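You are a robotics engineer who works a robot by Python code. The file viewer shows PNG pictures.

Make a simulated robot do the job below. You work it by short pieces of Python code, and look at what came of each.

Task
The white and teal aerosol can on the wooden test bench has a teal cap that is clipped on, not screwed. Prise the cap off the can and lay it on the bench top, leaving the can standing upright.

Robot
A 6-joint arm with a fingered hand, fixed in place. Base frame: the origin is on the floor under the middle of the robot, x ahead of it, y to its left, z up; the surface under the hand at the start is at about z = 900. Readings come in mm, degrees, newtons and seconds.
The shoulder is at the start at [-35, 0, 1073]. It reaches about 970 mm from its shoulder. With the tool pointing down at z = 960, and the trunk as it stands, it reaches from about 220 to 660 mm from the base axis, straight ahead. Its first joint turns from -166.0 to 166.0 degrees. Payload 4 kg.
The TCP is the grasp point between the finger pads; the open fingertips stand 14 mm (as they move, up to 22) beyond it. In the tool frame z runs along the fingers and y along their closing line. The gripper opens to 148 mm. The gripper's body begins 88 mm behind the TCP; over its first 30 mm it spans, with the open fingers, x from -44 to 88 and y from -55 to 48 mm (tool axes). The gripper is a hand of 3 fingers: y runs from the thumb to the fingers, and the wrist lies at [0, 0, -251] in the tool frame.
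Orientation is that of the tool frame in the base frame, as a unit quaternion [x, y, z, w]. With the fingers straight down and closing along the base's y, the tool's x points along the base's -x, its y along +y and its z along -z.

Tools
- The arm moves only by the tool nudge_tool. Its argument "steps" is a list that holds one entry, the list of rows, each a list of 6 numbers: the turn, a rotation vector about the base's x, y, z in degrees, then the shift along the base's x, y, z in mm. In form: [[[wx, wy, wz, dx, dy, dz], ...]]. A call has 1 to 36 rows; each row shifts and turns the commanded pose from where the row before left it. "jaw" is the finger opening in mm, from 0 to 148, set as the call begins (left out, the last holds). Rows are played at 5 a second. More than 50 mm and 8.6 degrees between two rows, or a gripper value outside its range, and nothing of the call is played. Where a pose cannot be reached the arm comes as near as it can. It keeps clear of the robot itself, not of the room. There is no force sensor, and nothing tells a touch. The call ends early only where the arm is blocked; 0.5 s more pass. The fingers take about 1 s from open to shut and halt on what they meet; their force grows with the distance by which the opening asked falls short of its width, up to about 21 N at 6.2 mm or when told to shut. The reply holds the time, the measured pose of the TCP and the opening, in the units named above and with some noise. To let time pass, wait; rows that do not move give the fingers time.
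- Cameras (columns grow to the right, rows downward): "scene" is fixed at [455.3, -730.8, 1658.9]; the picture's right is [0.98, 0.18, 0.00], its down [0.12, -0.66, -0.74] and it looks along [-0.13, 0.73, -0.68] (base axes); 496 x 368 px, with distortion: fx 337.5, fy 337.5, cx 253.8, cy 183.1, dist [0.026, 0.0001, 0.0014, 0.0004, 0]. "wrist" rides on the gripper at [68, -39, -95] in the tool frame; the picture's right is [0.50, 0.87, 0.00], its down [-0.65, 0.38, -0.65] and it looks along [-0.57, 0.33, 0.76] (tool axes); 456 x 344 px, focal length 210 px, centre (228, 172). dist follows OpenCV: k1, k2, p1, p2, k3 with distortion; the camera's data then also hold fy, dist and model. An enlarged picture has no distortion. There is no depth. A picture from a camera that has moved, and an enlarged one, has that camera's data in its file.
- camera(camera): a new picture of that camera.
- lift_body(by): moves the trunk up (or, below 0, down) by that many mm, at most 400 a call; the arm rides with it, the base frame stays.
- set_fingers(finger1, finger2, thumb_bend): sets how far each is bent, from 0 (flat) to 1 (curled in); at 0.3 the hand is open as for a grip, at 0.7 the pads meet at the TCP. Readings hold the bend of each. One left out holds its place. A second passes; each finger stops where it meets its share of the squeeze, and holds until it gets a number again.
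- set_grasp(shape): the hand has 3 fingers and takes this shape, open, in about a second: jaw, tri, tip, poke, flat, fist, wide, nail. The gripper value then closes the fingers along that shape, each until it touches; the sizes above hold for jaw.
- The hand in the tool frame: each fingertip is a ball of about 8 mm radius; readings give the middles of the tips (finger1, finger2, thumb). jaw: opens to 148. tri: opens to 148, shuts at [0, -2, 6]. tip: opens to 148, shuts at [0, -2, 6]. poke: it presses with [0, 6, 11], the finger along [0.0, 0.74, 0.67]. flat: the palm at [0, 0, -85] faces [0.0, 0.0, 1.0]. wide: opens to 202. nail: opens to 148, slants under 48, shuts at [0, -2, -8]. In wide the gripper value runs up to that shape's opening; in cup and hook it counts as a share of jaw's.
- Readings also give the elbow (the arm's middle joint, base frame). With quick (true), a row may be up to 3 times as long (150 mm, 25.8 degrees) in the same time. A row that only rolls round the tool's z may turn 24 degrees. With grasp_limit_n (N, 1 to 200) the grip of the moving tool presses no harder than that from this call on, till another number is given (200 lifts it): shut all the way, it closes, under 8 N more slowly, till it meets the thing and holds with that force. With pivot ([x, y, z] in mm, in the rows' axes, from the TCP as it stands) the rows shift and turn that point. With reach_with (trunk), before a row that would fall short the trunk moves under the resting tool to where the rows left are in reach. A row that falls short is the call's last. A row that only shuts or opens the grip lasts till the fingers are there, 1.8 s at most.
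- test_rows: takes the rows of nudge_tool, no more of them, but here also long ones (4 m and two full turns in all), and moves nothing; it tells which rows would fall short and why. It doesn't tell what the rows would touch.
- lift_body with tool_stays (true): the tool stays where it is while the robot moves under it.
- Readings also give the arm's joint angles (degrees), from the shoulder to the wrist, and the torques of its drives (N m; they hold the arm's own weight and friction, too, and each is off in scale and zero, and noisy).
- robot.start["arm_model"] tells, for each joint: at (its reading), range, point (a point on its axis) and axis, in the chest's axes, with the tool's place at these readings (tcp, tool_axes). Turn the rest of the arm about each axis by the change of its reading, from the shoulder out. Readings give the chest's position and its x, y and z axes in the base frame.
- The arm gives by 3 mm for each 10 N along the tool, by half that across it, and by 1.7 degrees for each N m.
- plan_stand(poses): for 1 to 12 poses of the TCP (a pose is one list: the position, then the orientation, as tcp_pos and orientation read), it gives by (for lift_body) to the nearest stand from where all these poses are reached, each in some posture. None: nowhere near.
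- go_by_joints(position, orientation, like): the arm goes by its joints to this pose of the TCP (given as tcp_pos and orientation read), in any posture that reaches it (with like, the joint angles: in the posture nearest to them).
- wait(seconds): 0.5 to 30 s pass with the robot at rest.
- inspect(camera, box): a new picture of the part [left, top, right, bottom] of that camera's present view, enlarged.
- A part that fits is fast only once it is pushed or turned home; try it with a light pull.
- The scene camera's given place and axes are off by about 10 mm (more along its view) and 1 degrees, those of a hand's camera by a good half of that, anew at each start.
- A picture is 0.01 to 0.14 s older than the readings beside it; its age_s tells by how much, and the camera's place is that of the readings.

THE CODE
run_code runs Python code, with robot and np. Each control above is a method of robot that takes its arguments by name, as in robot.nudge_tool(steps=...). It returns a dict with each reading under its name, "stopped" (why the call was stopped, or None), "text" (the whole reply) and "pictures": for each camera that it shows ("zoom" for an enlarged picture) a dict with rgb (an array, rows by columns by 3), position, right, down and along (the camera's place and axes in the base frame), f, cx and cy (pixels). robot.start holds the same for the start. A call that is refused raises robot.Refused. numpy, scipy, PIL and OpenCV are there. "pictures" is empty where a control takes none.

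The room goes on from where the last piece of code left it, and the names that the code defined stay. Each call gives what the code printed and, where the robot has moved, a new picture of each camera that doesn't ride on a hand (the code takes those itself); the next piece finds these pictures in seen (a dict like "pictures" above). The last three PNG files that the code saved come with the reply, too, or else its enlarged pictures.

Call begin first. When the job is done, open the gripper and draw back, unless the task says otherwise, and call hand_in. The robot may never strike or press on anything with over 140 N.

Request:
begin()

```text
The code runs in /workdir/runs/start0.
time: 0.0
tcp_pos: [209.0, 367.1, 1257.2]
orientation: [0.0, 1.0, 0.001, 0.0]
finger_gap: 147.6
shape: jaw
bend: [0.3, 0.3, 0.3]
fingertips: [[70.8, 41.4, 6.0], [-71.0, 41.4, 6.4], [0.2, -81.5, 6.0]]
joint angles: [-65.5, 4.9, 0.0, 74.9, -8.9, 96.1, -25.8]
joint torques: [-0.78, -11.2, -0.67, -7.23, 0.26, 0.08, -0.03]
elbow: [57.9, 59.6, 1431.7]
trunk travel left (down, up): [-226.0, 91.0]
chest position: [-63.5, 0.3, 1077.3]
chest axes: [[0.9857, 0.0004, -0.1683], [-0.0004, 1.0, 0.0], [0.1683, 0.0001, 0.9857]]
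at 0 s; pictures: scene
```

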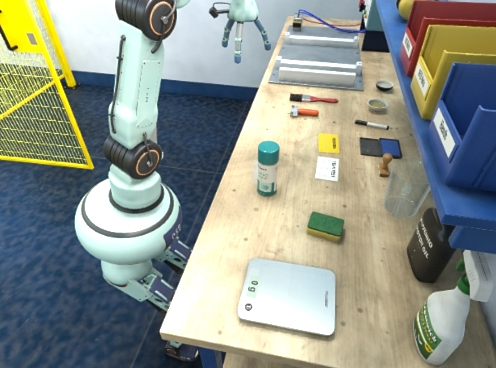

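```python
print(robot.start.keys())
for k,v in robot.start.items():
    if k not in ('pictures','text'): print(k, v)
r=robot.inspect(camera='scene', box=[230,125,310,205])
z=r['pictures']['zoom']
print({k:v for k,v in z.items() if k!='rgb'})
from PIL import Image
Image.fromarray(z['rgb']).save('z1.png')
r=robot.camera(camera='wrist')
w=r['pictures']['wrist']
print({k:v for k,v in w.items() if k!='rgb'})
Image.fromarray(w['rgb']).resize((912,688),Image.LANCZOS).save('w1.png')
s=robot.start['pictures']['scene']
print({k:v for k,v in s.items() if k!='rgb'})
Image.fromarray(s['rgb']).resize((1488,1104),Image.LANCZOS).save('s1.png')
```

```text
dict_keys(['stopped', 'text', 'time', 'tcp_pos', 'orientation', 'finger_gap', 'shape', 'bend', 'fingertips', 'joint angles', 'joint torques', 'elbow', 'trunk travel left (down, up)', 'chest position', 'chest axes', 'pictures', 'arm_model'])
stopped None
time 0.0
tcp_pos [209.0, 367.1, 1257.2]
orientation [0.0, 1.0, 0.001, 0.0]
finger_gap 147.6
shape jaw
bend [0.3, 0.3, 0.3]
fingertips [[70.8, 41.4, 6.0], [-71.0, 41.4, 6.4], [0.2, -81.5, 6.0]]
joint angles [-65.5, 4.9, 0.0, 74.9, -8.9, 96.1, -25.8]
joint torques [-0.78, -11.2, -0.67, -7.23, 0.26, 0.08, -0.03]
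elbow [57.9, 59.6, 1431.7]
trunk travel left (down, up) [-226.0, 91.0]
chest position [-63.5, 0.3, 1077.3]
chest axes [[0.9857, 0.0004, -0.1683], [-0.0004, 1.0, 0.0], [0.1683, 0.0001, 0.9857]]
arm_model {'at': [-65.48, 4.9, 0.0, 74.87, -8.91, 96.1, -25.81], 'range': [[-164.0, 164.0], [-84.0, 118.0], [0.0, 0.0], [2.0, 147.0], [-164.0, 164.0], [-115.0, 115.0], [-172.0, 172.0]], 'point': [[30.0, 0.0, -167.5], [30.0, 0.0, 0.0], [34.0, 8.7, 111.9], [59.0, 63.6, 369.8], [101.4, 156.5, 426.8], [197.4, 366.9, 468.6], [209.2, 366.8, 399.6]], 'axis': [[0.0, 0.0, -1.0], [-0.9098, 0.415, 0.0], [0.0, 0.0, 0.0], [-0.9098, 0.415, 0.0], [0.4084, 0.8953, 0.1776], [-0.8874, 0.435, -0.1524], [0.1691, -0.0003, -0.9856]], 'slides': [False, False, False, False, False, False, False], 'tcp': [239.7, 366.8, 221.5], 'tool_axes': [[-0.9856, -0.0004, -0.1691], [-0.0004, 1.0, -0.0003], [0.1691, -0.0003, -0.9856]]}
{'position': array([ 455.3, -730.8, 1658.9]), 'right': array([0.9843, 0.1767, 0.    ]), 'down': array([ 0.1193, -0.6646, -0.7376]), 'along': array([-0.1303,  0.726 , -0.6753]), 'f': 1557.5, 'cx': 173.3, 'cy': 267.8, 'age_s': 0.088}
{'position': array([ 142.3,  327.6, 1349.7]), 'right': array([-5.014e-01,  8.652e-01,  2.000e-04]), 'down': array([0.6537, 0.3787, 0.6551]), 'along': array([ 0.5668,  0.3287, -0.7555]), 'f': 210.1, 'cx': 228.0, 'cy': 172.0, 'age_s': 0.085}
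{'position': array([ 455.3, -730.8, 1658.9]), 'right': array([0.9843, 0.1767, 0.    ]), 'down': array([ 0.1193, -0.6646, -0.7376]), 'along': array([-0.1303,  0.726 , -0.6753]), 'f': 337.5, 'cx': 253.8, 'cy': 183.1, 'fy': 337.5, 'dist': array([0.026 , 0.0001, 0.0014, 0.0004, 0.    ]), 'model': 'radial', 'age_s': 0.088}
at 0 s; pictures: z1.png, w1.png, s1.png
```

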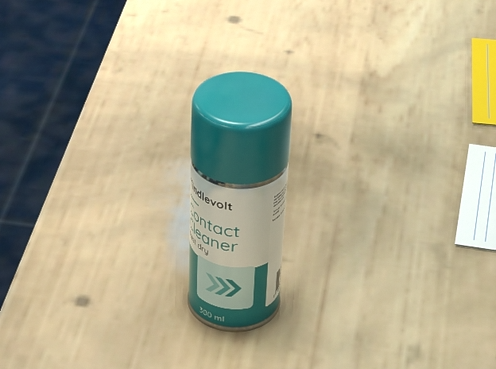

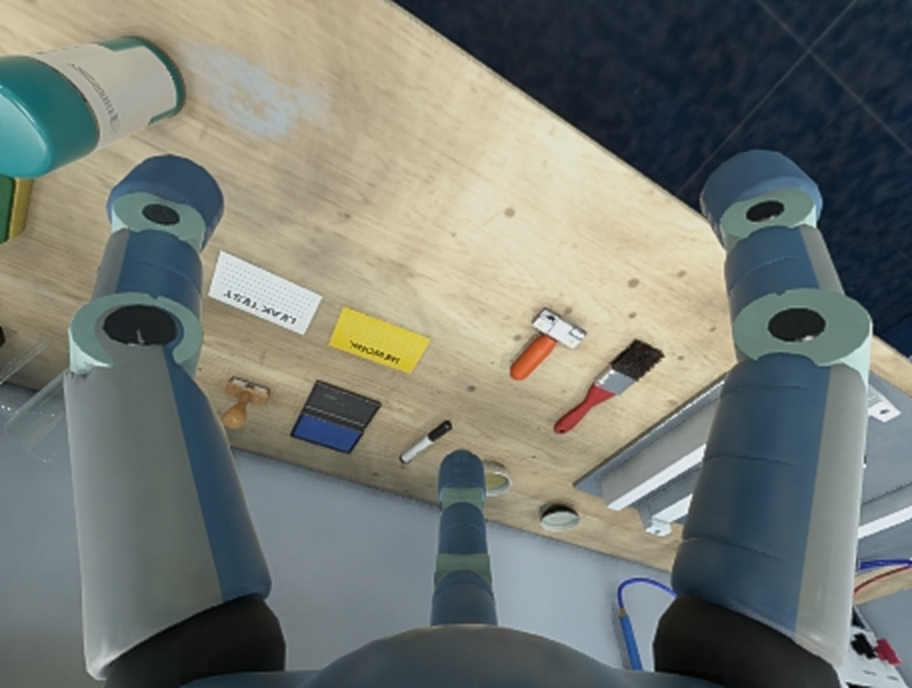

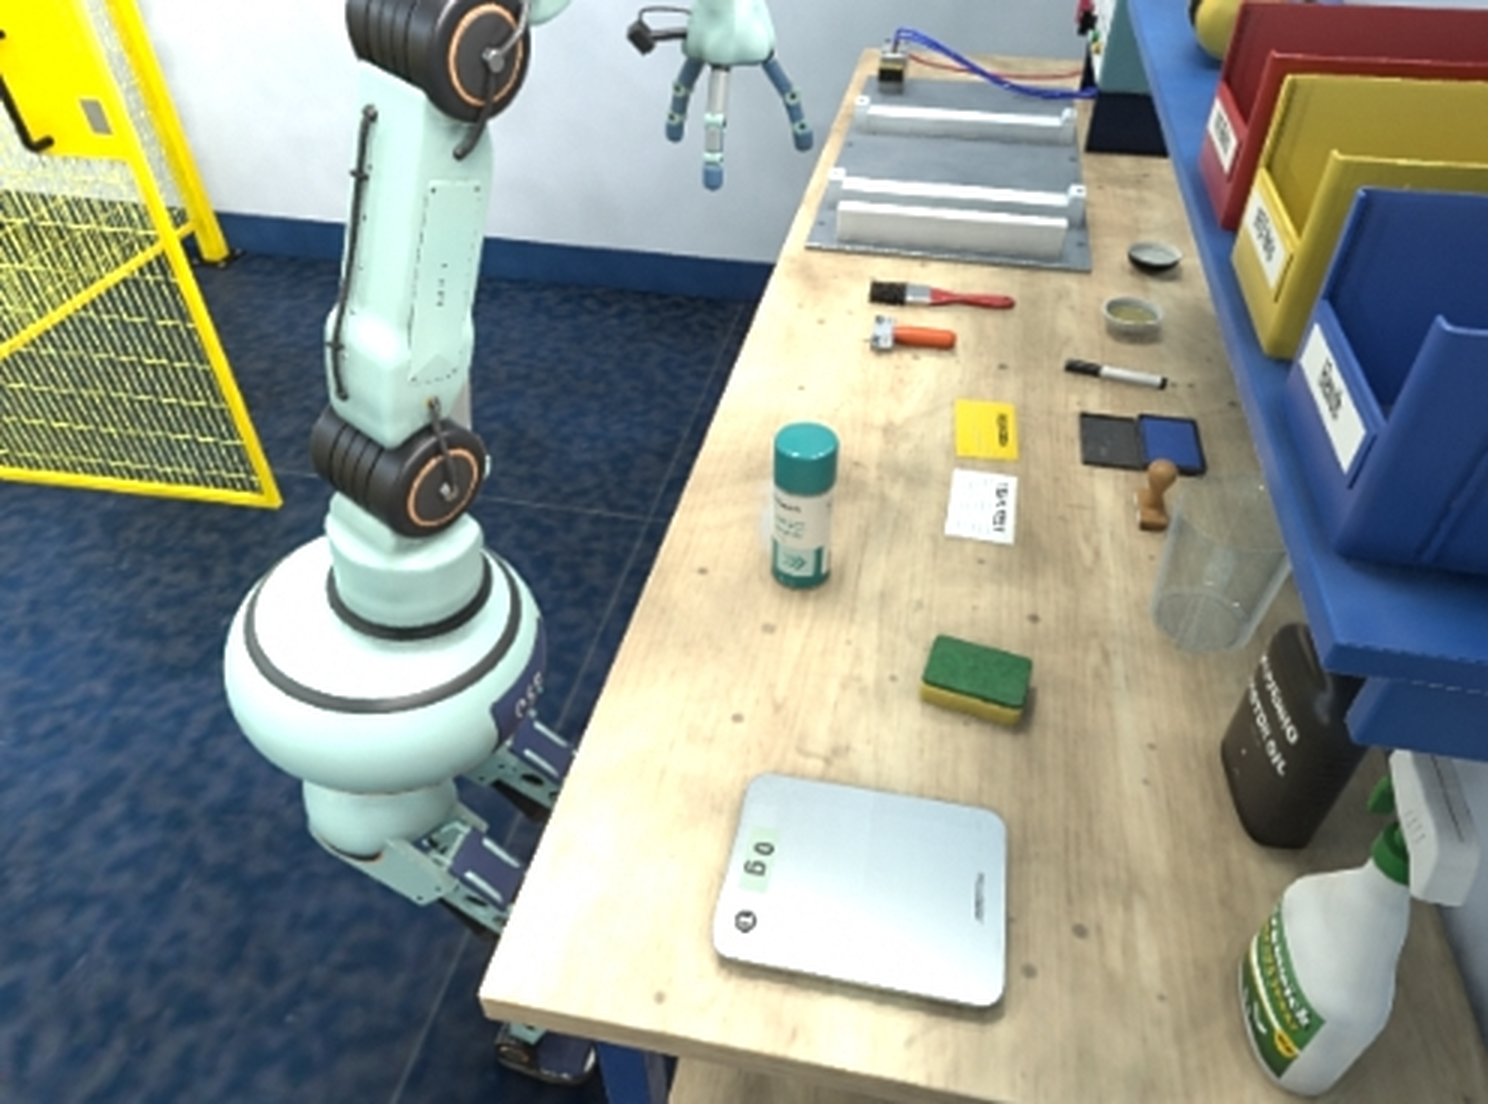

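```python
import cv2
from scipy.spatial.transform import Rotation as Rot
def ray(p,u,v):
    if 'dist' in p and p.get('dist') is not None:
        K=np.array([[p['f'],0,p['cx']],[0,p.get('fy',p['f']),p['cy']],[0,0,1]])
        x,y=cv2.undistortPoints(np.array([[[u,v]]],float),K,np.array(p['dist'])).ravel()
    else:
        x=(u-p['cx'])/p['f']; y=(v-p['cy'])/p['f']
    d=p['along']+x*p['right']+y*p['down']
    return np.array(p['position'],float), d/np.linalg.norm(d)
def onz(p,u,v,z):
    o,d=ray(p,u,v); return o+d*(z-o[2])/d[2]
def proj(p,P):
    P=np.atleast_2d(np.array(P,float))-p['position']
    x=P@p['right']/(P@p['along']); y=P@p['down']/(P@p['along'])
    if 'dist' in p and p.get('dist') is not None:
        k1,k2,p1,p2,k3=p['dist']; r2=x*x+y*y; g=1+k1*r2+k2*r2**2+k3*r2**3
        x,y=x*g+2*p1*x*y+p2*(r2+2*x*x), y*g+p1*(r2+2*y*y)+2*p2*x*y
    return np.c_[p['cx']+p['f']*x, p['cy']+p.get('fy',p['f'])*y]
def tri(rays):
    A=np.zeros((3,3));b=np.zeros(3)
    for o,d in rays:
        M=np.eye(3)-np.outer(d,d);A+=M;b+=M@o
    P=np.linalg.solve(A,b)
    return P,[np.linalg.norm(np.cross(P-o,d)) for o,d in rays]
print(onz(z,234,298,900))
o,d=ray(z,242,98)
for zz in (1030,1040,1050,1060,1070): print(onz(z,242,98,zz))
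# card corners
print(tri([ray(s,1018/3,458/3),ray(w,330/2,344/2)]), tri([ray(s,956/3,400/3),ray(w,432/2,337/2)]))
print(tri([ray(s,702/3,570/3),ray(w,510/2,212/2)]))
print(tri([ray(s,953/3,339/3),ray(w,516/2,376/2)]))
r=robot.inspect(camera='scene', box=[240,135,300,180])
Image.fromarray(r['pictures']['zoom']['rgb']).save('z1.png')
r=robot.inspect(camera='scene', box=[195,0,285,70])
Image.fromarray(r['pictures']['zoom']['rgb']).save('z2.png')
r=robot.inspect(camera='scene', box=[255,0,385,100])
Image.fromarray(r['pictures']['zoom']['rgb']).save('z3.png')
```

```text
[356.66759239  61.55241353 900.        ]
[ 349.69906414  121.54825048 1030.        ]
[ 351.3782013  107.9952492 1040.       ]
[ 353.05733845   94.44224792 1050.        ]
[ 354.73647561   80.88924664 1060.        ]
[ 356.41561277   67.33624536 1070.        ]
(array([601.88559517, 370.02110651, 857.56152623]), [np.float64(5.945515878877695), np.float64(5.945515878877621)]) (array([517.77799689, 502.47987542, 849.21040999]), [np.float64(5.436990364415178), np.float64(5.436990364415071)])
(array([255.49457647, 472.590865  , 613.16916938]), [np.float64(138.98394708856497), np.float64(138.98394708856517)])
(array([507.98436579, 651.42166811, 862.96847466]), [np.float64(9.098035111035978), np.float64(9.098035111035893)])
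at 0 s; pictures: z1.png, z2.png, z3.png
```

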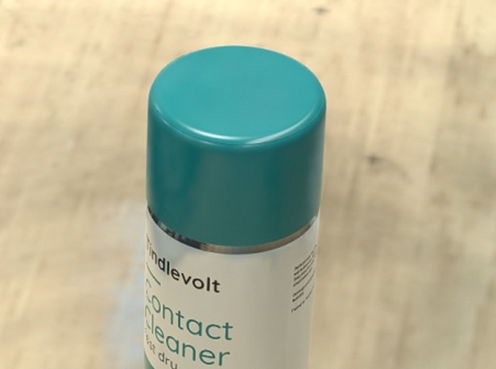

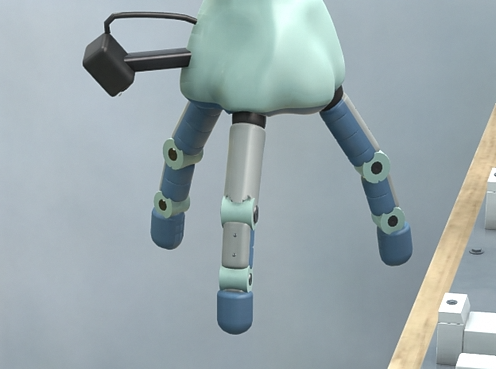

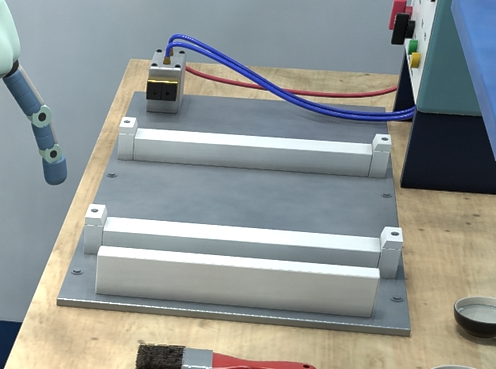

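```python
def show(r,keys=('time','stopped','tcp_pos','orientation','finger_gap','bend','fingertips','joint angles','joint torques')):
    print(' | '.join(f"{k}: {r.get(k)}" for k in keys))
tiles=[]
FK={}
for b in (0.0,0.15,0.3,0.4,0.5,0.55,0.6,0.7,0.85,1.0):
    if b<=0.6:
        r=robot.set_fingers(finger1=b,finger2=b,thumb_bend=b)
    else:
        r=robot.set_fingers(finger1=0.3,finger2=b,thumb_bend=0.3)
    FK[b]=r['fingertips']
    show(r,('bend','fingertips','finger_gap'))
    zz=robot.inspect(camera='scene', box=[195,0,285,70])['pictures']['zoom']['rgb']
    tiles.append(zz[:, 60:460])
r=robot.set_fingers(finger1=0.3,finger2=0.3,thumb_bend=0.3)
Image.fromarray(np.vstack([np.hstack(tiles[:5]),np.hstack(tiles[5:])])).save('f.png')
print(r['text'])
```

```text
bend: [0.04, 0.04, 0.0] | fingertips: [[96.2, 54.7, -13.3], [-96.1, 55.2, -12.9], [0.1, -111.7, -15.1]] | finger_gap: 177.6
bend: [0.15, 0.15, 0.06] | fingertips: [[85.5, 48.5, -2.9], [-86.5, 49.3, -3.3], [0.8, -98.8, -4.5]] | finger_gap: 156.3
bend: [0.3, 0.3, 0.29] | fingertips: [[71.4, 40.2, 6.0], [-71.0, 41.2, 6.0], [0.4, -81.9, 5.6]] | finger_gap: 127.1
bend: [0.38, 0.38, 0.34] | fingertips: [[57.5, 33.1, 6.1], [-57.8, 33.7, 6.3], [0.2, -72.7, 5.8]] | finger_gap: 106.8
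bend: [0.5, 0.5, 0.5] | fingertips: [[38.9, 22.9, 5.1], [-38.3, 22.7, 5.9], [-0.7, -44.7, 6.2]] | finger_gap: 63.3
bend: [0.55, 0.55, 0.55] | fingertips: [[31.3, 17.9, 6.5], [-31.0, 18.0, 6.5], [-0.3, -36.0, 6.1]] | finger_gap: 47.5
bend: [0.6, 0.6, 0.6] | fingertips: [[22.5, 13.6, 6.3], [-22.3, 13.2, 5.6], [0.4, -25.9, 6.1]] | finger_gap: 30.7
bend: [0.36, 0.7, 0.48] | fingertips: [[61.0, 34.8, 8.8], [-8.2, 4.0, 5.7], [-0.6, -70.2, 8.9]] | finger_gap: 106.0
bend: [0.3, 0.83, 0.3] | fingertips: [[70.0, 40.6, 5.7], [10.2, -6.6, -13.1], [0.0, -86.8, 5.3]] | finger_gap: 130.8
bend: [0.3, 0.97, 0.3] | fingertips: [[70.0, 40.6, 5.7], [19.1, -11.3, -39.2], [0.0, -86.8, 5.3]] | finger_gap: 130.3
time: 12.6
tcp_pos: [209.2, 367.0, 1257.2]
orientation: [0.0, 1.0, 0.001, 0.0]
finger_gap: 130.9
shape: fingers
bend: [0.3, 0.74, 0.3]
fingertips: [[70.0, 40.6, 5.7], [-6.0, 3.5, -5.8], [0.0, -86.8, 5.3]]
joint angles: [-65.5, 4.9, 0.0, 74.9, -8.9, 96.1, -25.8]
joint torques: [-0.84, -11.22, -0.56, -7.34, 0.26, 0.11, -0.04]
elbow: [57.9, 59.6, 1431.7]
trunk travel left (down, up): [-226.0, 91.0]
chest position: [-63.5, 0.3, 1077.3]
chest axes: [[0.9857, 0.0, -0.1683], [0.0, 1.0, 0.0], [0.1683, 0.0, 0.9857]]
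at 13 s; pictures: scene, f.png
```

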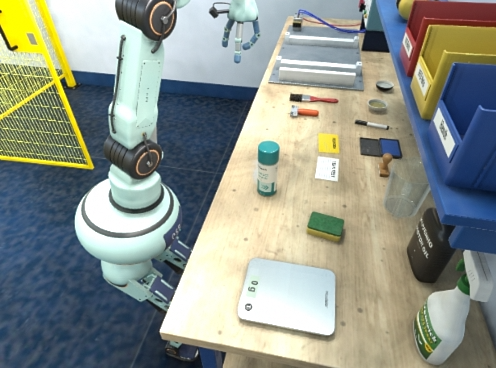

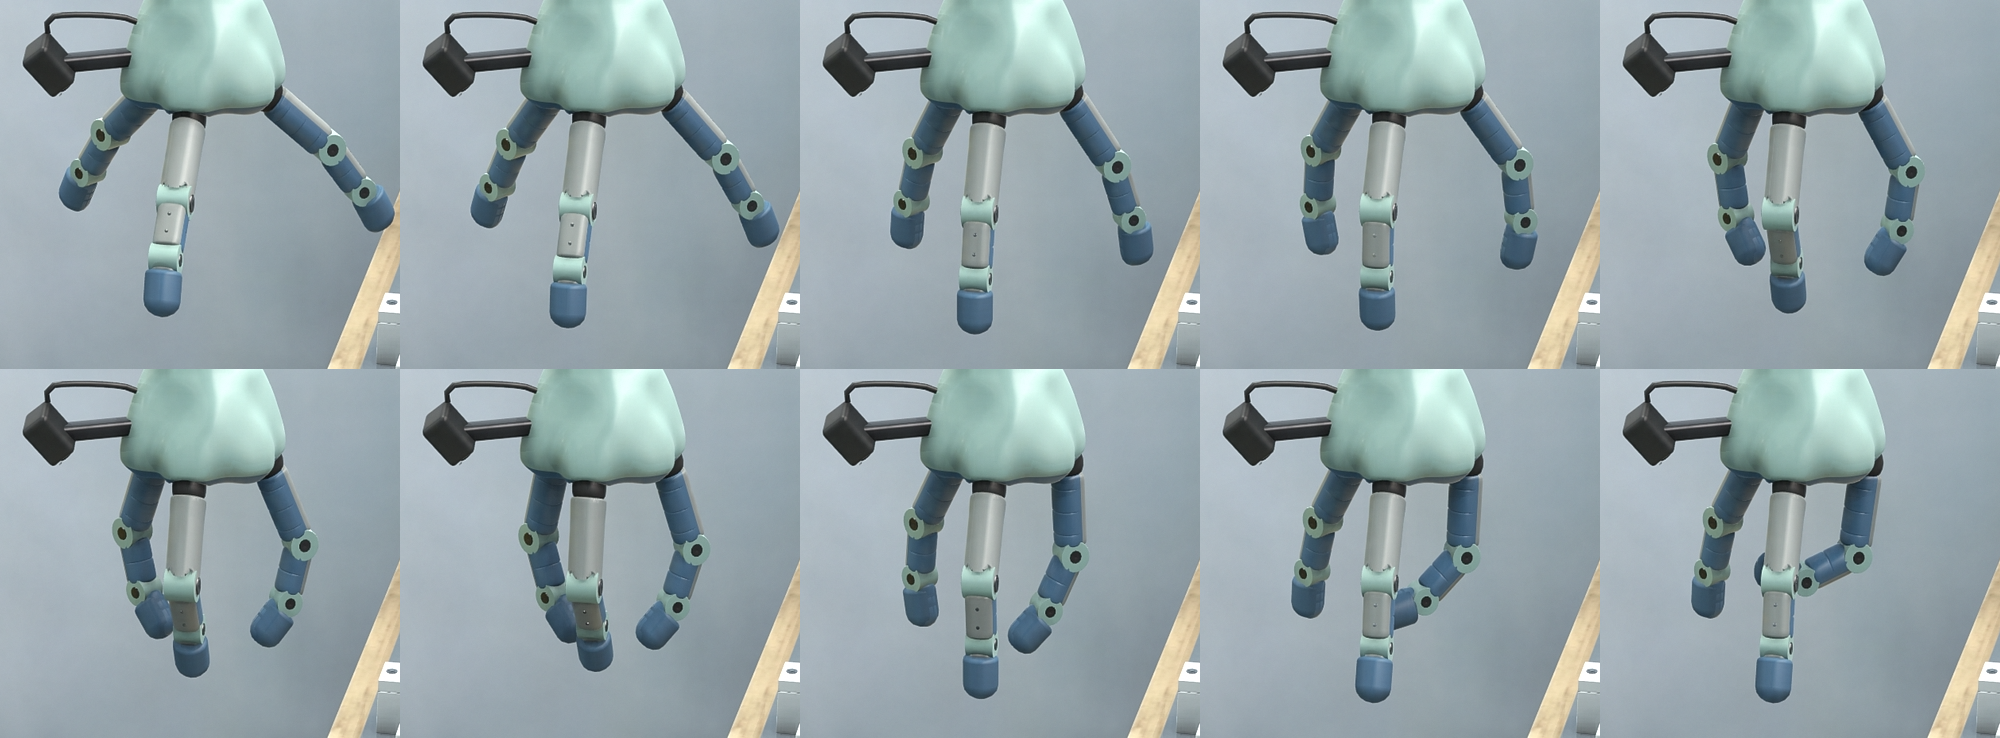

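```python
last=robot.set_grasp(shape='tri'); show(last)
def pose(r=None):
    r=r or last
    return np.array(r['tcp_pos'],float), Rot.from_quat(r['orientation'])
CMD=[np.array([209.0,367.1,1257.2]), Rot.from_quat([0,1,0,0])]
def rows_to(P,R=None,step=30,ang=6,frm=None):
    P0,R0=frm or CMD
    R=R0 if R is None else R
    dP=np.array(P,float)-P0; w=(R*R0.inv()).as_rotvec(degrees=True)
    n=int(max(1,np.ceil(np.linalg.norm(dP)/step),np.ceil(np.linalg.norm(w)/ang)))
    return [list(map(float,np.r_[w/n,dP/n]))]*n
def goto(P,R=None,step=30,ang=6,pr=True,**kw):
    global last
    R=CMD[1] if R is None else R
    rows=rows_to(P,R,step,ang)
    for i in range(0,len(rows),36):
        last=robot.nudge_tool(steps=[rows[i:i+36]],**kw)
        if last['stopped']: print('STOPPED',last['text']); break
    CMD[0]=np.array(P,float); CMD[1]=R
    p,q=pose()
    if pr: print('tcp',p,'err',np.round(p-CMD[0],1),np.round((q*R.inv()).as_rotvec(degrees=True),1),'gap',last['finger_gap'],'J',last['joint angles'],'T',last['joint torques'])
    return last
DOWN=Rot.from_quat([0,1,0,0])
VIEWS=[]
def snap(name=None):
    wv=robot.camera(camera='wrist'); sv=robot.camera(camera='scene')
    VIEWS.append(dict(w=wv['pictures']['wrist'],s=sv['pictures']['scene'],r=dict(last)))
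    return VIEWS[-1]
for P in ([260,200,1240],[260,60,1220],[260,-80,1220],[350,60,1200]):
    goto(P,DOWN); robot.wait(seconds=0.5); snap()
ims=[np.array(Image.fromarray(v['w']['rgb']).resize((912,688),Image.LANCZOS)) for v in VIEWS]
Image.fromarray(np.vstack([np.hstack(ims[:2]),np.hstack(ims[2:])])).save('w.png')
```

```text
time: 13.5 | stopped: None | tcp_pos: [209.2, 367.0, 1257.2] | orientation: [0.0, 1.0, 0.001, 0.0] | finger_gap: 146.1 | bend: [0.3, 0.31, 0.31] | fingertips: [[70.0, 40.6, 5.7], [-69.0, 40.0, 7.2], [0.0, -82.0, 6.3]] | joint angles: [-65.5, 4.9, 0.0, 74.9, -8.9, 96.1, -25.8] | joint torques: [-0.78, -11.21, -0.75, -7.34, 0.25, 0.05, -0.03]
tcp [ 208.7  366.4 1255.9] err [-51.3 166.4  15.9] [0.1 0.  0. ] gap 147.7 J [-65.4, 4.8, 0.0, 75.0, -8.9, 96.1, -25.9] T [-0.47, -11.46, -0.64, -7.2, 0.29, 0.04, -0.05]
tcp [ 208.7  366.5 1255.8] err [-51.3 306.5  35.8] [0.1 0.  0. ] gap 147.7 J [-65.4, 4.8, 0.0, 75.0, -8.9, 96.1, -25.9] T [-0.64, -10.99, -0.6, -7.36, 0.23, 0.08, 0.0]
tcp [ 208.7  366.5 1255.8] err [-51.3 446.5  35.8] [0.1 0.  0. ] gap 147.7 J [-65.4, 4.8, 0.0, 75.0, -8.9, 96.1, -25.9] T [-0.55, -11.19, -0.6, -7.32, 0.24, 0.08, -0.03]
tcp [ 211.2  366.5 1255.8] err [-138.8  306.5   55.8] [0.1 0.  0. ] gap 147.7 J [-65.3, 5.1, 0.0, 74.7, -8.9, 96.0, -26.0] T [-0.85, -11.52, -0.58, -7.6, 0.26, 0.17, -0.02]
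at 17 s; pictures: scene, w.png
```

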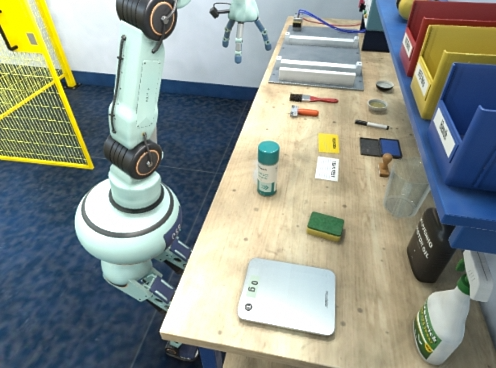

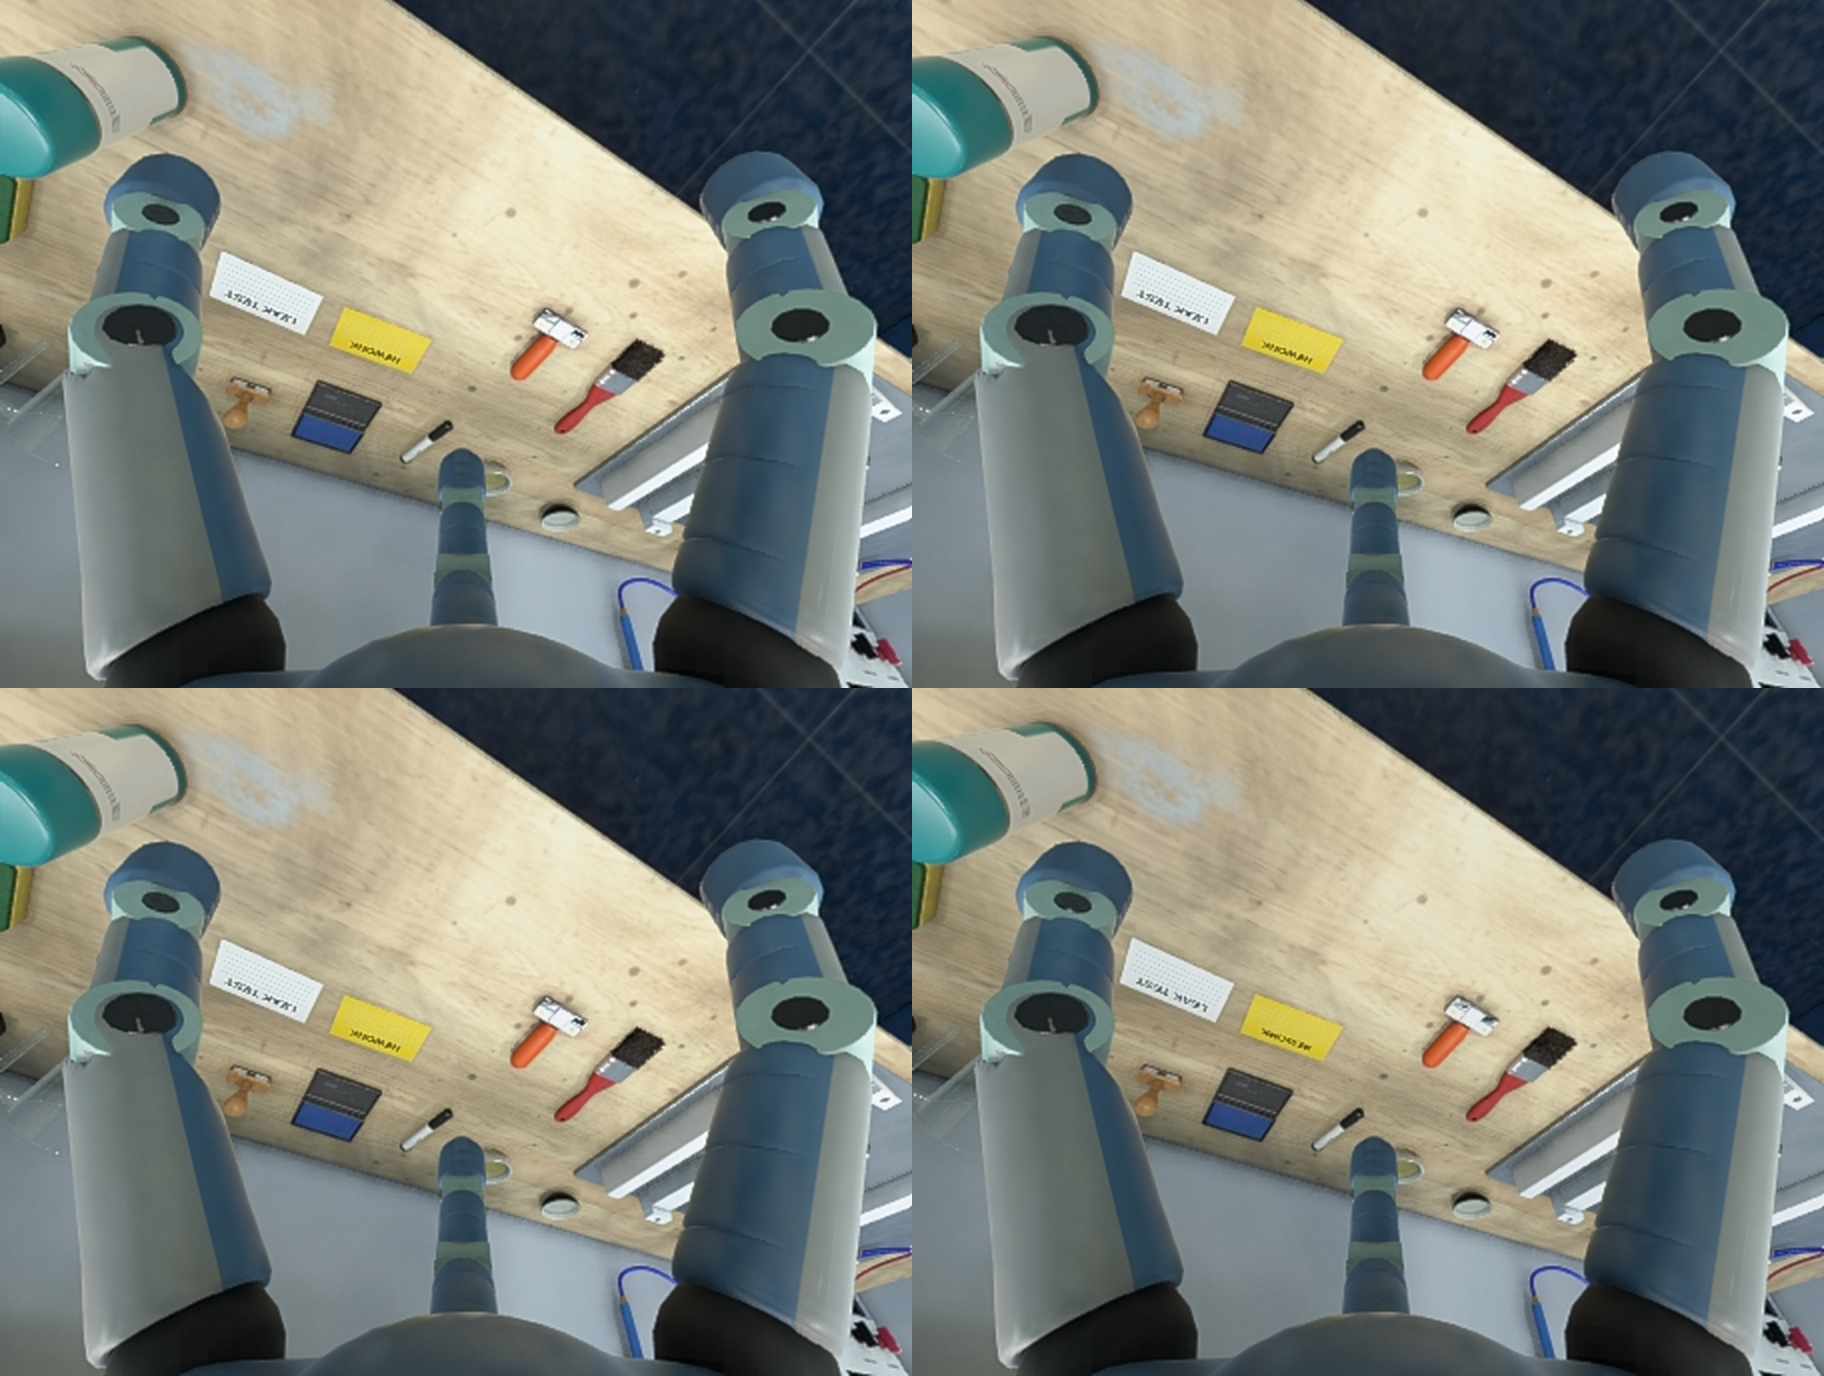

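```python
print(last['text'])
CMD=[np.array(last['tcp_pos']),DOWN]
rows=rows_to([260,200,1240]); print(rows)
print(robot.test_rows(steps=[rows])['text'])
```

```text
time: 16.6
tcp_pos: [211.2, 366.5, 1255.8]
orientation: [0.0, 1.0, 0.001, 0.0]
finger_gap: 147.7
shape: tri
bend: [0.3, 0.3, 0.3]
fingertips: [[70.0, 40.6, 5.7], [-70.2, 40.7, 6.3], [0.6, -83.5, 5.3]]
joint angles: [-65.3, 5.1, 0.0, 74.7, -8.9, 96.0, -26.0]
joint torques: [-0.85, -11.52, -0.58, -7.6, 0.26, 0.17, -0.02]
elbow: [56.8, 63.7, 1433.7]
out of reach, approached as far as the arm can: row 1 (row 1: the arm would meet the robot's body; short by 25.0 mm and 0.0 degrees)
joints allow a turn about the tool's z of: [190.0, -140.0]
trunk travel left (down, up): [-226.0, 91.0]
chest position: [-63.5, 0.3, 1077.3]
chest axes: [[0.9857, 0.0, -0.1683], [0.0, 1.0, 0.0], [0.1683, 0.0, 0.9857]]
[[0.0, 0.0, 0.0, 8.133333333333335, -27.75, -2.6333333333333258], [0.0, 0.0, 0.0, 8.133333333333335, -27.75, -2.6333333333333258], [0.0, 0.0, 0.0, 8.133333333333335, -27.75, -2.6333333333333258], [0.0, 0.0, 0.0, 8.133333333333335, -27.75, -2.6333333333333258], [0.0, 0.0, 0.0, 8.133333333333335, -27.75, -2.6333333333333258], [0.0, 0.0, 0.0, 8.133333333333335, -27.75, -2.6333333333333258]]
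every row is in reach
fingertips at the last pose, as now bent (base frame): [[190.0, 240.0, 1235.0], [330.0, 240.0, 1235.0], [260.0, 116.0, 1235.0]]
at 17 s; pictures: scene
```

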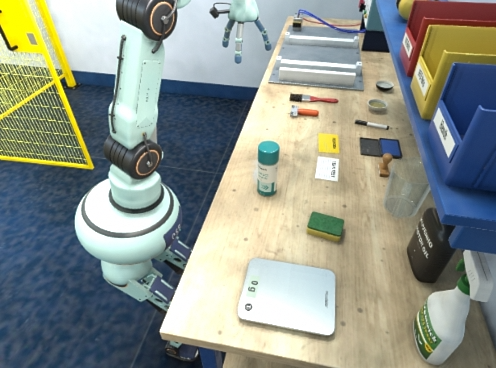

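```python
def extra(r):
    skip=('time','tcp_pos','orientation','finger_gap','shape','bend','fingertips','joint ','elbow','trunk travel','chest ','joints allow')
    return [l for l in r['text'].split('\n') if not l.startswith(skip)]
def goto(P,R=None,step=30,ang=6,pr=True,**kw):
    global last
    R=CMD[1] if R is None else R
    rows=rows_to(P,R,step,ang)
    for i in range(0,len(rows),36):
        last=robot.nudge_tool(steps=[rows[i:i+36]],**kw)
        if last['stopped'] or 'out of reach' in last['text']:
            CMD[0],CMD[1]=pose()
            raise RuntimeError(last['text'])
    CMD[0]=np.array(P,float); CMD[1]=R
    p,q=pose()
    if pr: print('tcp',p,'err',np.round(p-CMD[0],1),np.round((q*R.inv()).as_rotvec(degrees=True),1),'gap',last['finger_gap'],'J',last['joint angles'],'T',last['joint torques'],extra(last))
    return last
goto([300,300,1230],DOWN)
```

```text
tcp [ 300.2  300.  1231.4] err [0.2 0.  1.4] [0.2 0.1 0.1] gap 147.7 J [-49.0, 3.6, 0.0, 78.3, -7.2, 91.7, -41.7] T [-0.67, -11.24, -0.46, -7.71, 0.18, 0.12, 0.0] []
at 18 s; pictures: scene
```

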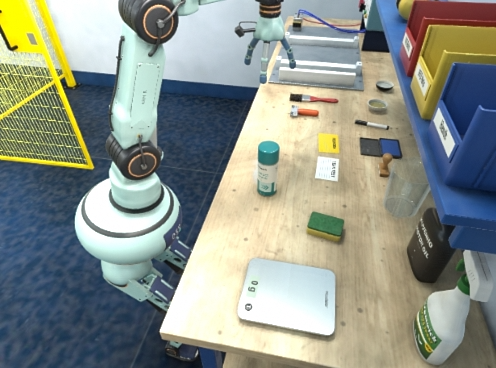

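```python
VIEWS=VIEWS[:1]
snap()
for P in ([370,180,1200],[380,60,1190],[380,-60,1190]):
    goto(P,DOWN); last=robot.wait(seconds=0.5); snap()
ims=[np.array(Image.fromarray(v['w']['rgb']).resize((912,688),Image.LANCZOS)) for v in VIEWS[1:]]
Image.fromarray(np.vstack([np.hstack(ims[:2]),np.hstack(ims[2:])])).save('w.png')
```

```text
tcp [ 371.2  178.8 1201.3] err [ 1.2 -1.2  1.3] [0.2 0.  0. ] gap 147.7 J [-27.9, 0.2, 0.0, 84.8, -4.4, 86.3, -62.3] T [-0.13, -11.12, -0.51, -7.86, 0.18, 0.17, 0.01] []
tcp [ 380.5   57.  1192.2] err [ 0.5 -3.   2.2] [0.1 0.  0.1] gap 147.7 J [-9.2, -4.5, 0.0, 91.2, -1.4, 83.7, -80.8] T [0.16, -10.51, -0.54, -7.44, 0.2, 0.12, 0.01] []
tcp [ 379.5  -60.2 1191.6] err [-0.5 -0.2  1.6] [0.2 0.  0. ] gap 147.7 J [10.1, -4.4, 0.0, 91.4, 1.9, 83.5, -100.2] T [0.85, -10.07, -0.58, -7.4, 0.19, -0.03, -0.01] []
at 24 s; pictures: scene, w.png
```

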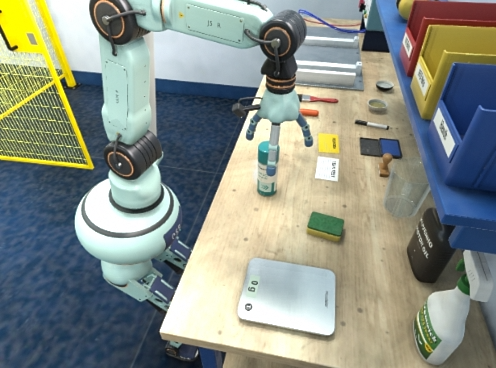

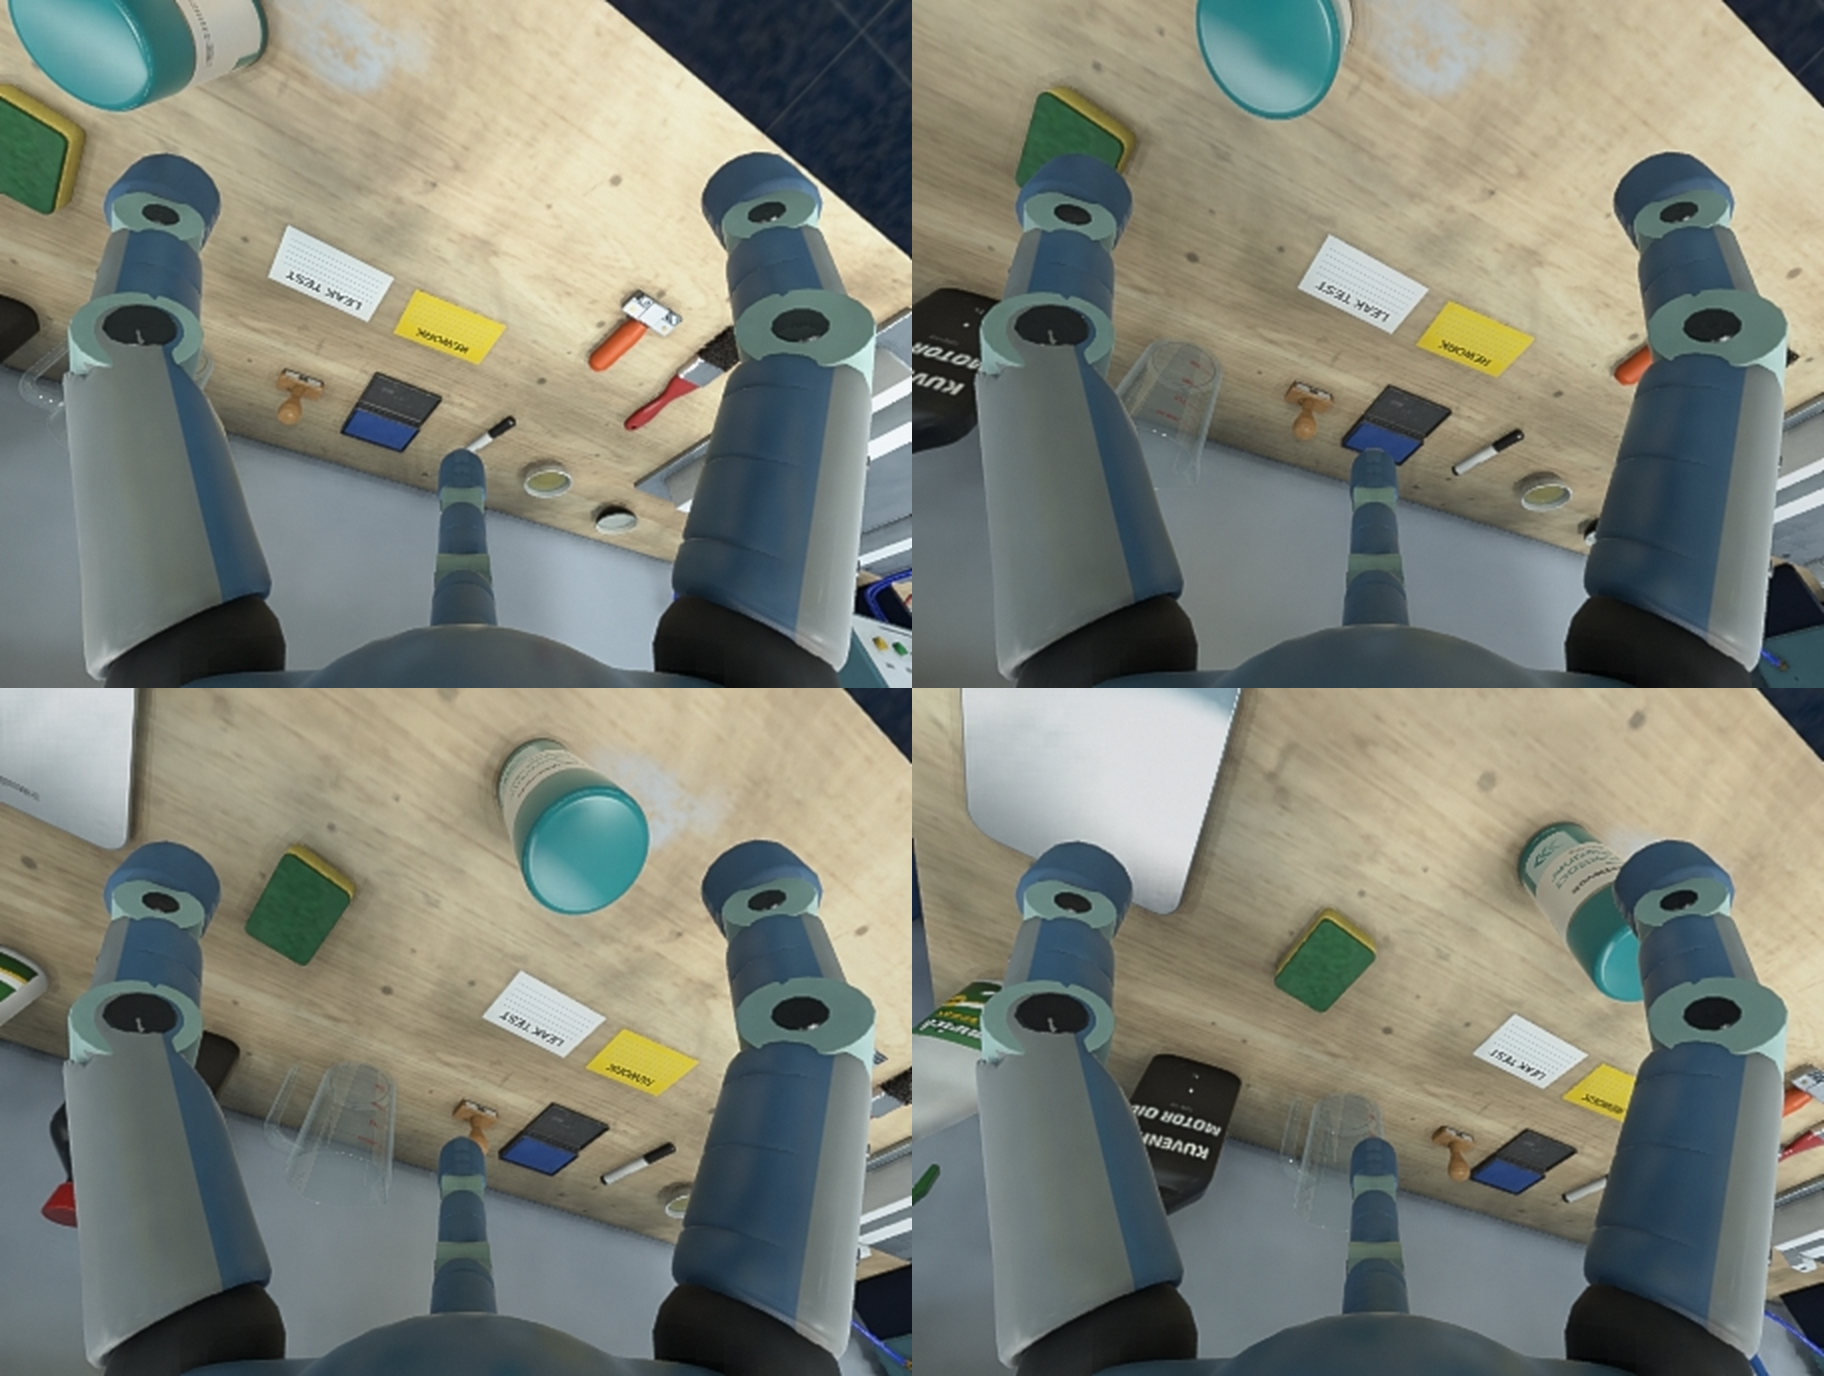

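```python
def Rz(a): return Rot.from_euler('z',a,degrees=True)
def Rx(a): return Rot.from_euler('x',a,degrees=True)
def Ry(a): return Rot.from_euler('y',a,degrees=True)
pts={'wa':[(221,252),(288,226),(1329-912,235),(520,971-688),(1516-912,1014-688)],
     'wc':[(306,334),(369,321),(1393-912,334),(565,1057-688),(1544-912,1089-688)],
     'yb':[(432,337),(506,323),(1534-912,340),(699,1062-688),None]}
for k,v in pts.items():
    print(k,tri([ray(V['w'],p[0]/2-.25,p[1]/2-.25) for V,p in zip(VIEWS,v) if p]))
for P,R in (([390,40,1180],Rz(-50)*DOWN),([420,60,1160],Rz(-30)*DOWN),([380,80,1160],Rz(20)*DOWN),([400,40,1170],Rz(60)*DOWN)):
    goto(P,R); last=robot.wait(seconds=0.5); snap()
ims=[np.array(Image.fromarray(v['w']['rgb']).resize((912,688),Image.LANCZOS)) for v in VIEWS[5:]]
Image.fromarray(np.vstack([np.hstack(ims[:2]),np.hstack(ims[2:])])).save('w.png')
```

```text
wa (array([495.81383663, 204.37673032, 894.16556731]), [np.float64(2.4601478541050876), np.float64(1.1173340806573095), np.float64(1.03731041203365), np.float64(2.395151597982257), np.float64(2.928266713237441)])
wc (array([574.19306977, 331.32023096, 893.17617224]), [np.float64(1.4286407506425072), np.float64(1.6737928911224975), np.float64(1.8843068316841565), np.float64(1.6829100339029817), np.float64(1.0317247705257042)])
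yb (array([492.564518  , 488.60306428, 891.58695744]), [np.float64(1.8061087692521236), np.float64(3.095234458725576), np.float64(3.93106038258486), np.float64(0.4301098530883297)])
tcp [ 389.3   37.2 1180.5] err [-0.7 -2.8  0.5] [-0.4 -0.2 -0.1] gap 147.7 J [-6.2, -3.6, 0.0, 91.9, -1.4, 81.9, -33.6] T [1.26, -10.29, -0.56, -7.44, 0.33, 0.02, -0.07] []
tcp [ 418.6   57.7 1162.1] err [-1.4 -2.3  2.1] [ 0.1 -0.   0.3] gap 147.7 J [-8.3, 1.7, 0.0, 88.2, -1.2, 80.5, -51.7] T [0.41, -12.27, -0.64, -7.8, 0.34, 0.05, 0.01] []
tcp [ 381.6   81.1 1161.6] err [1.6 1.1 1.6] [ 0.  -0.2  0.3] gap 147.7 J [-12.8, -3.7, 0.0, 95.3, -2.2, 78.7, -97.3] T [0.74, -10.24, -0.57, -7.4, 0.25, -0.05, -0.05] []
tcp [ 400.1   39.3 1169.8] err [ 0.1 -0.7 -0.2] [0.2 0.1 0. ] gap 147.7 J [-5.9, -1.6, 0.0, 91.2, -0.8, 80.8, -144.1] T [0.66, -11.11, -0.62, -7.97, 0.18, 0.07, 0.0] []
at 33 s; pictures: scene, w.png
```

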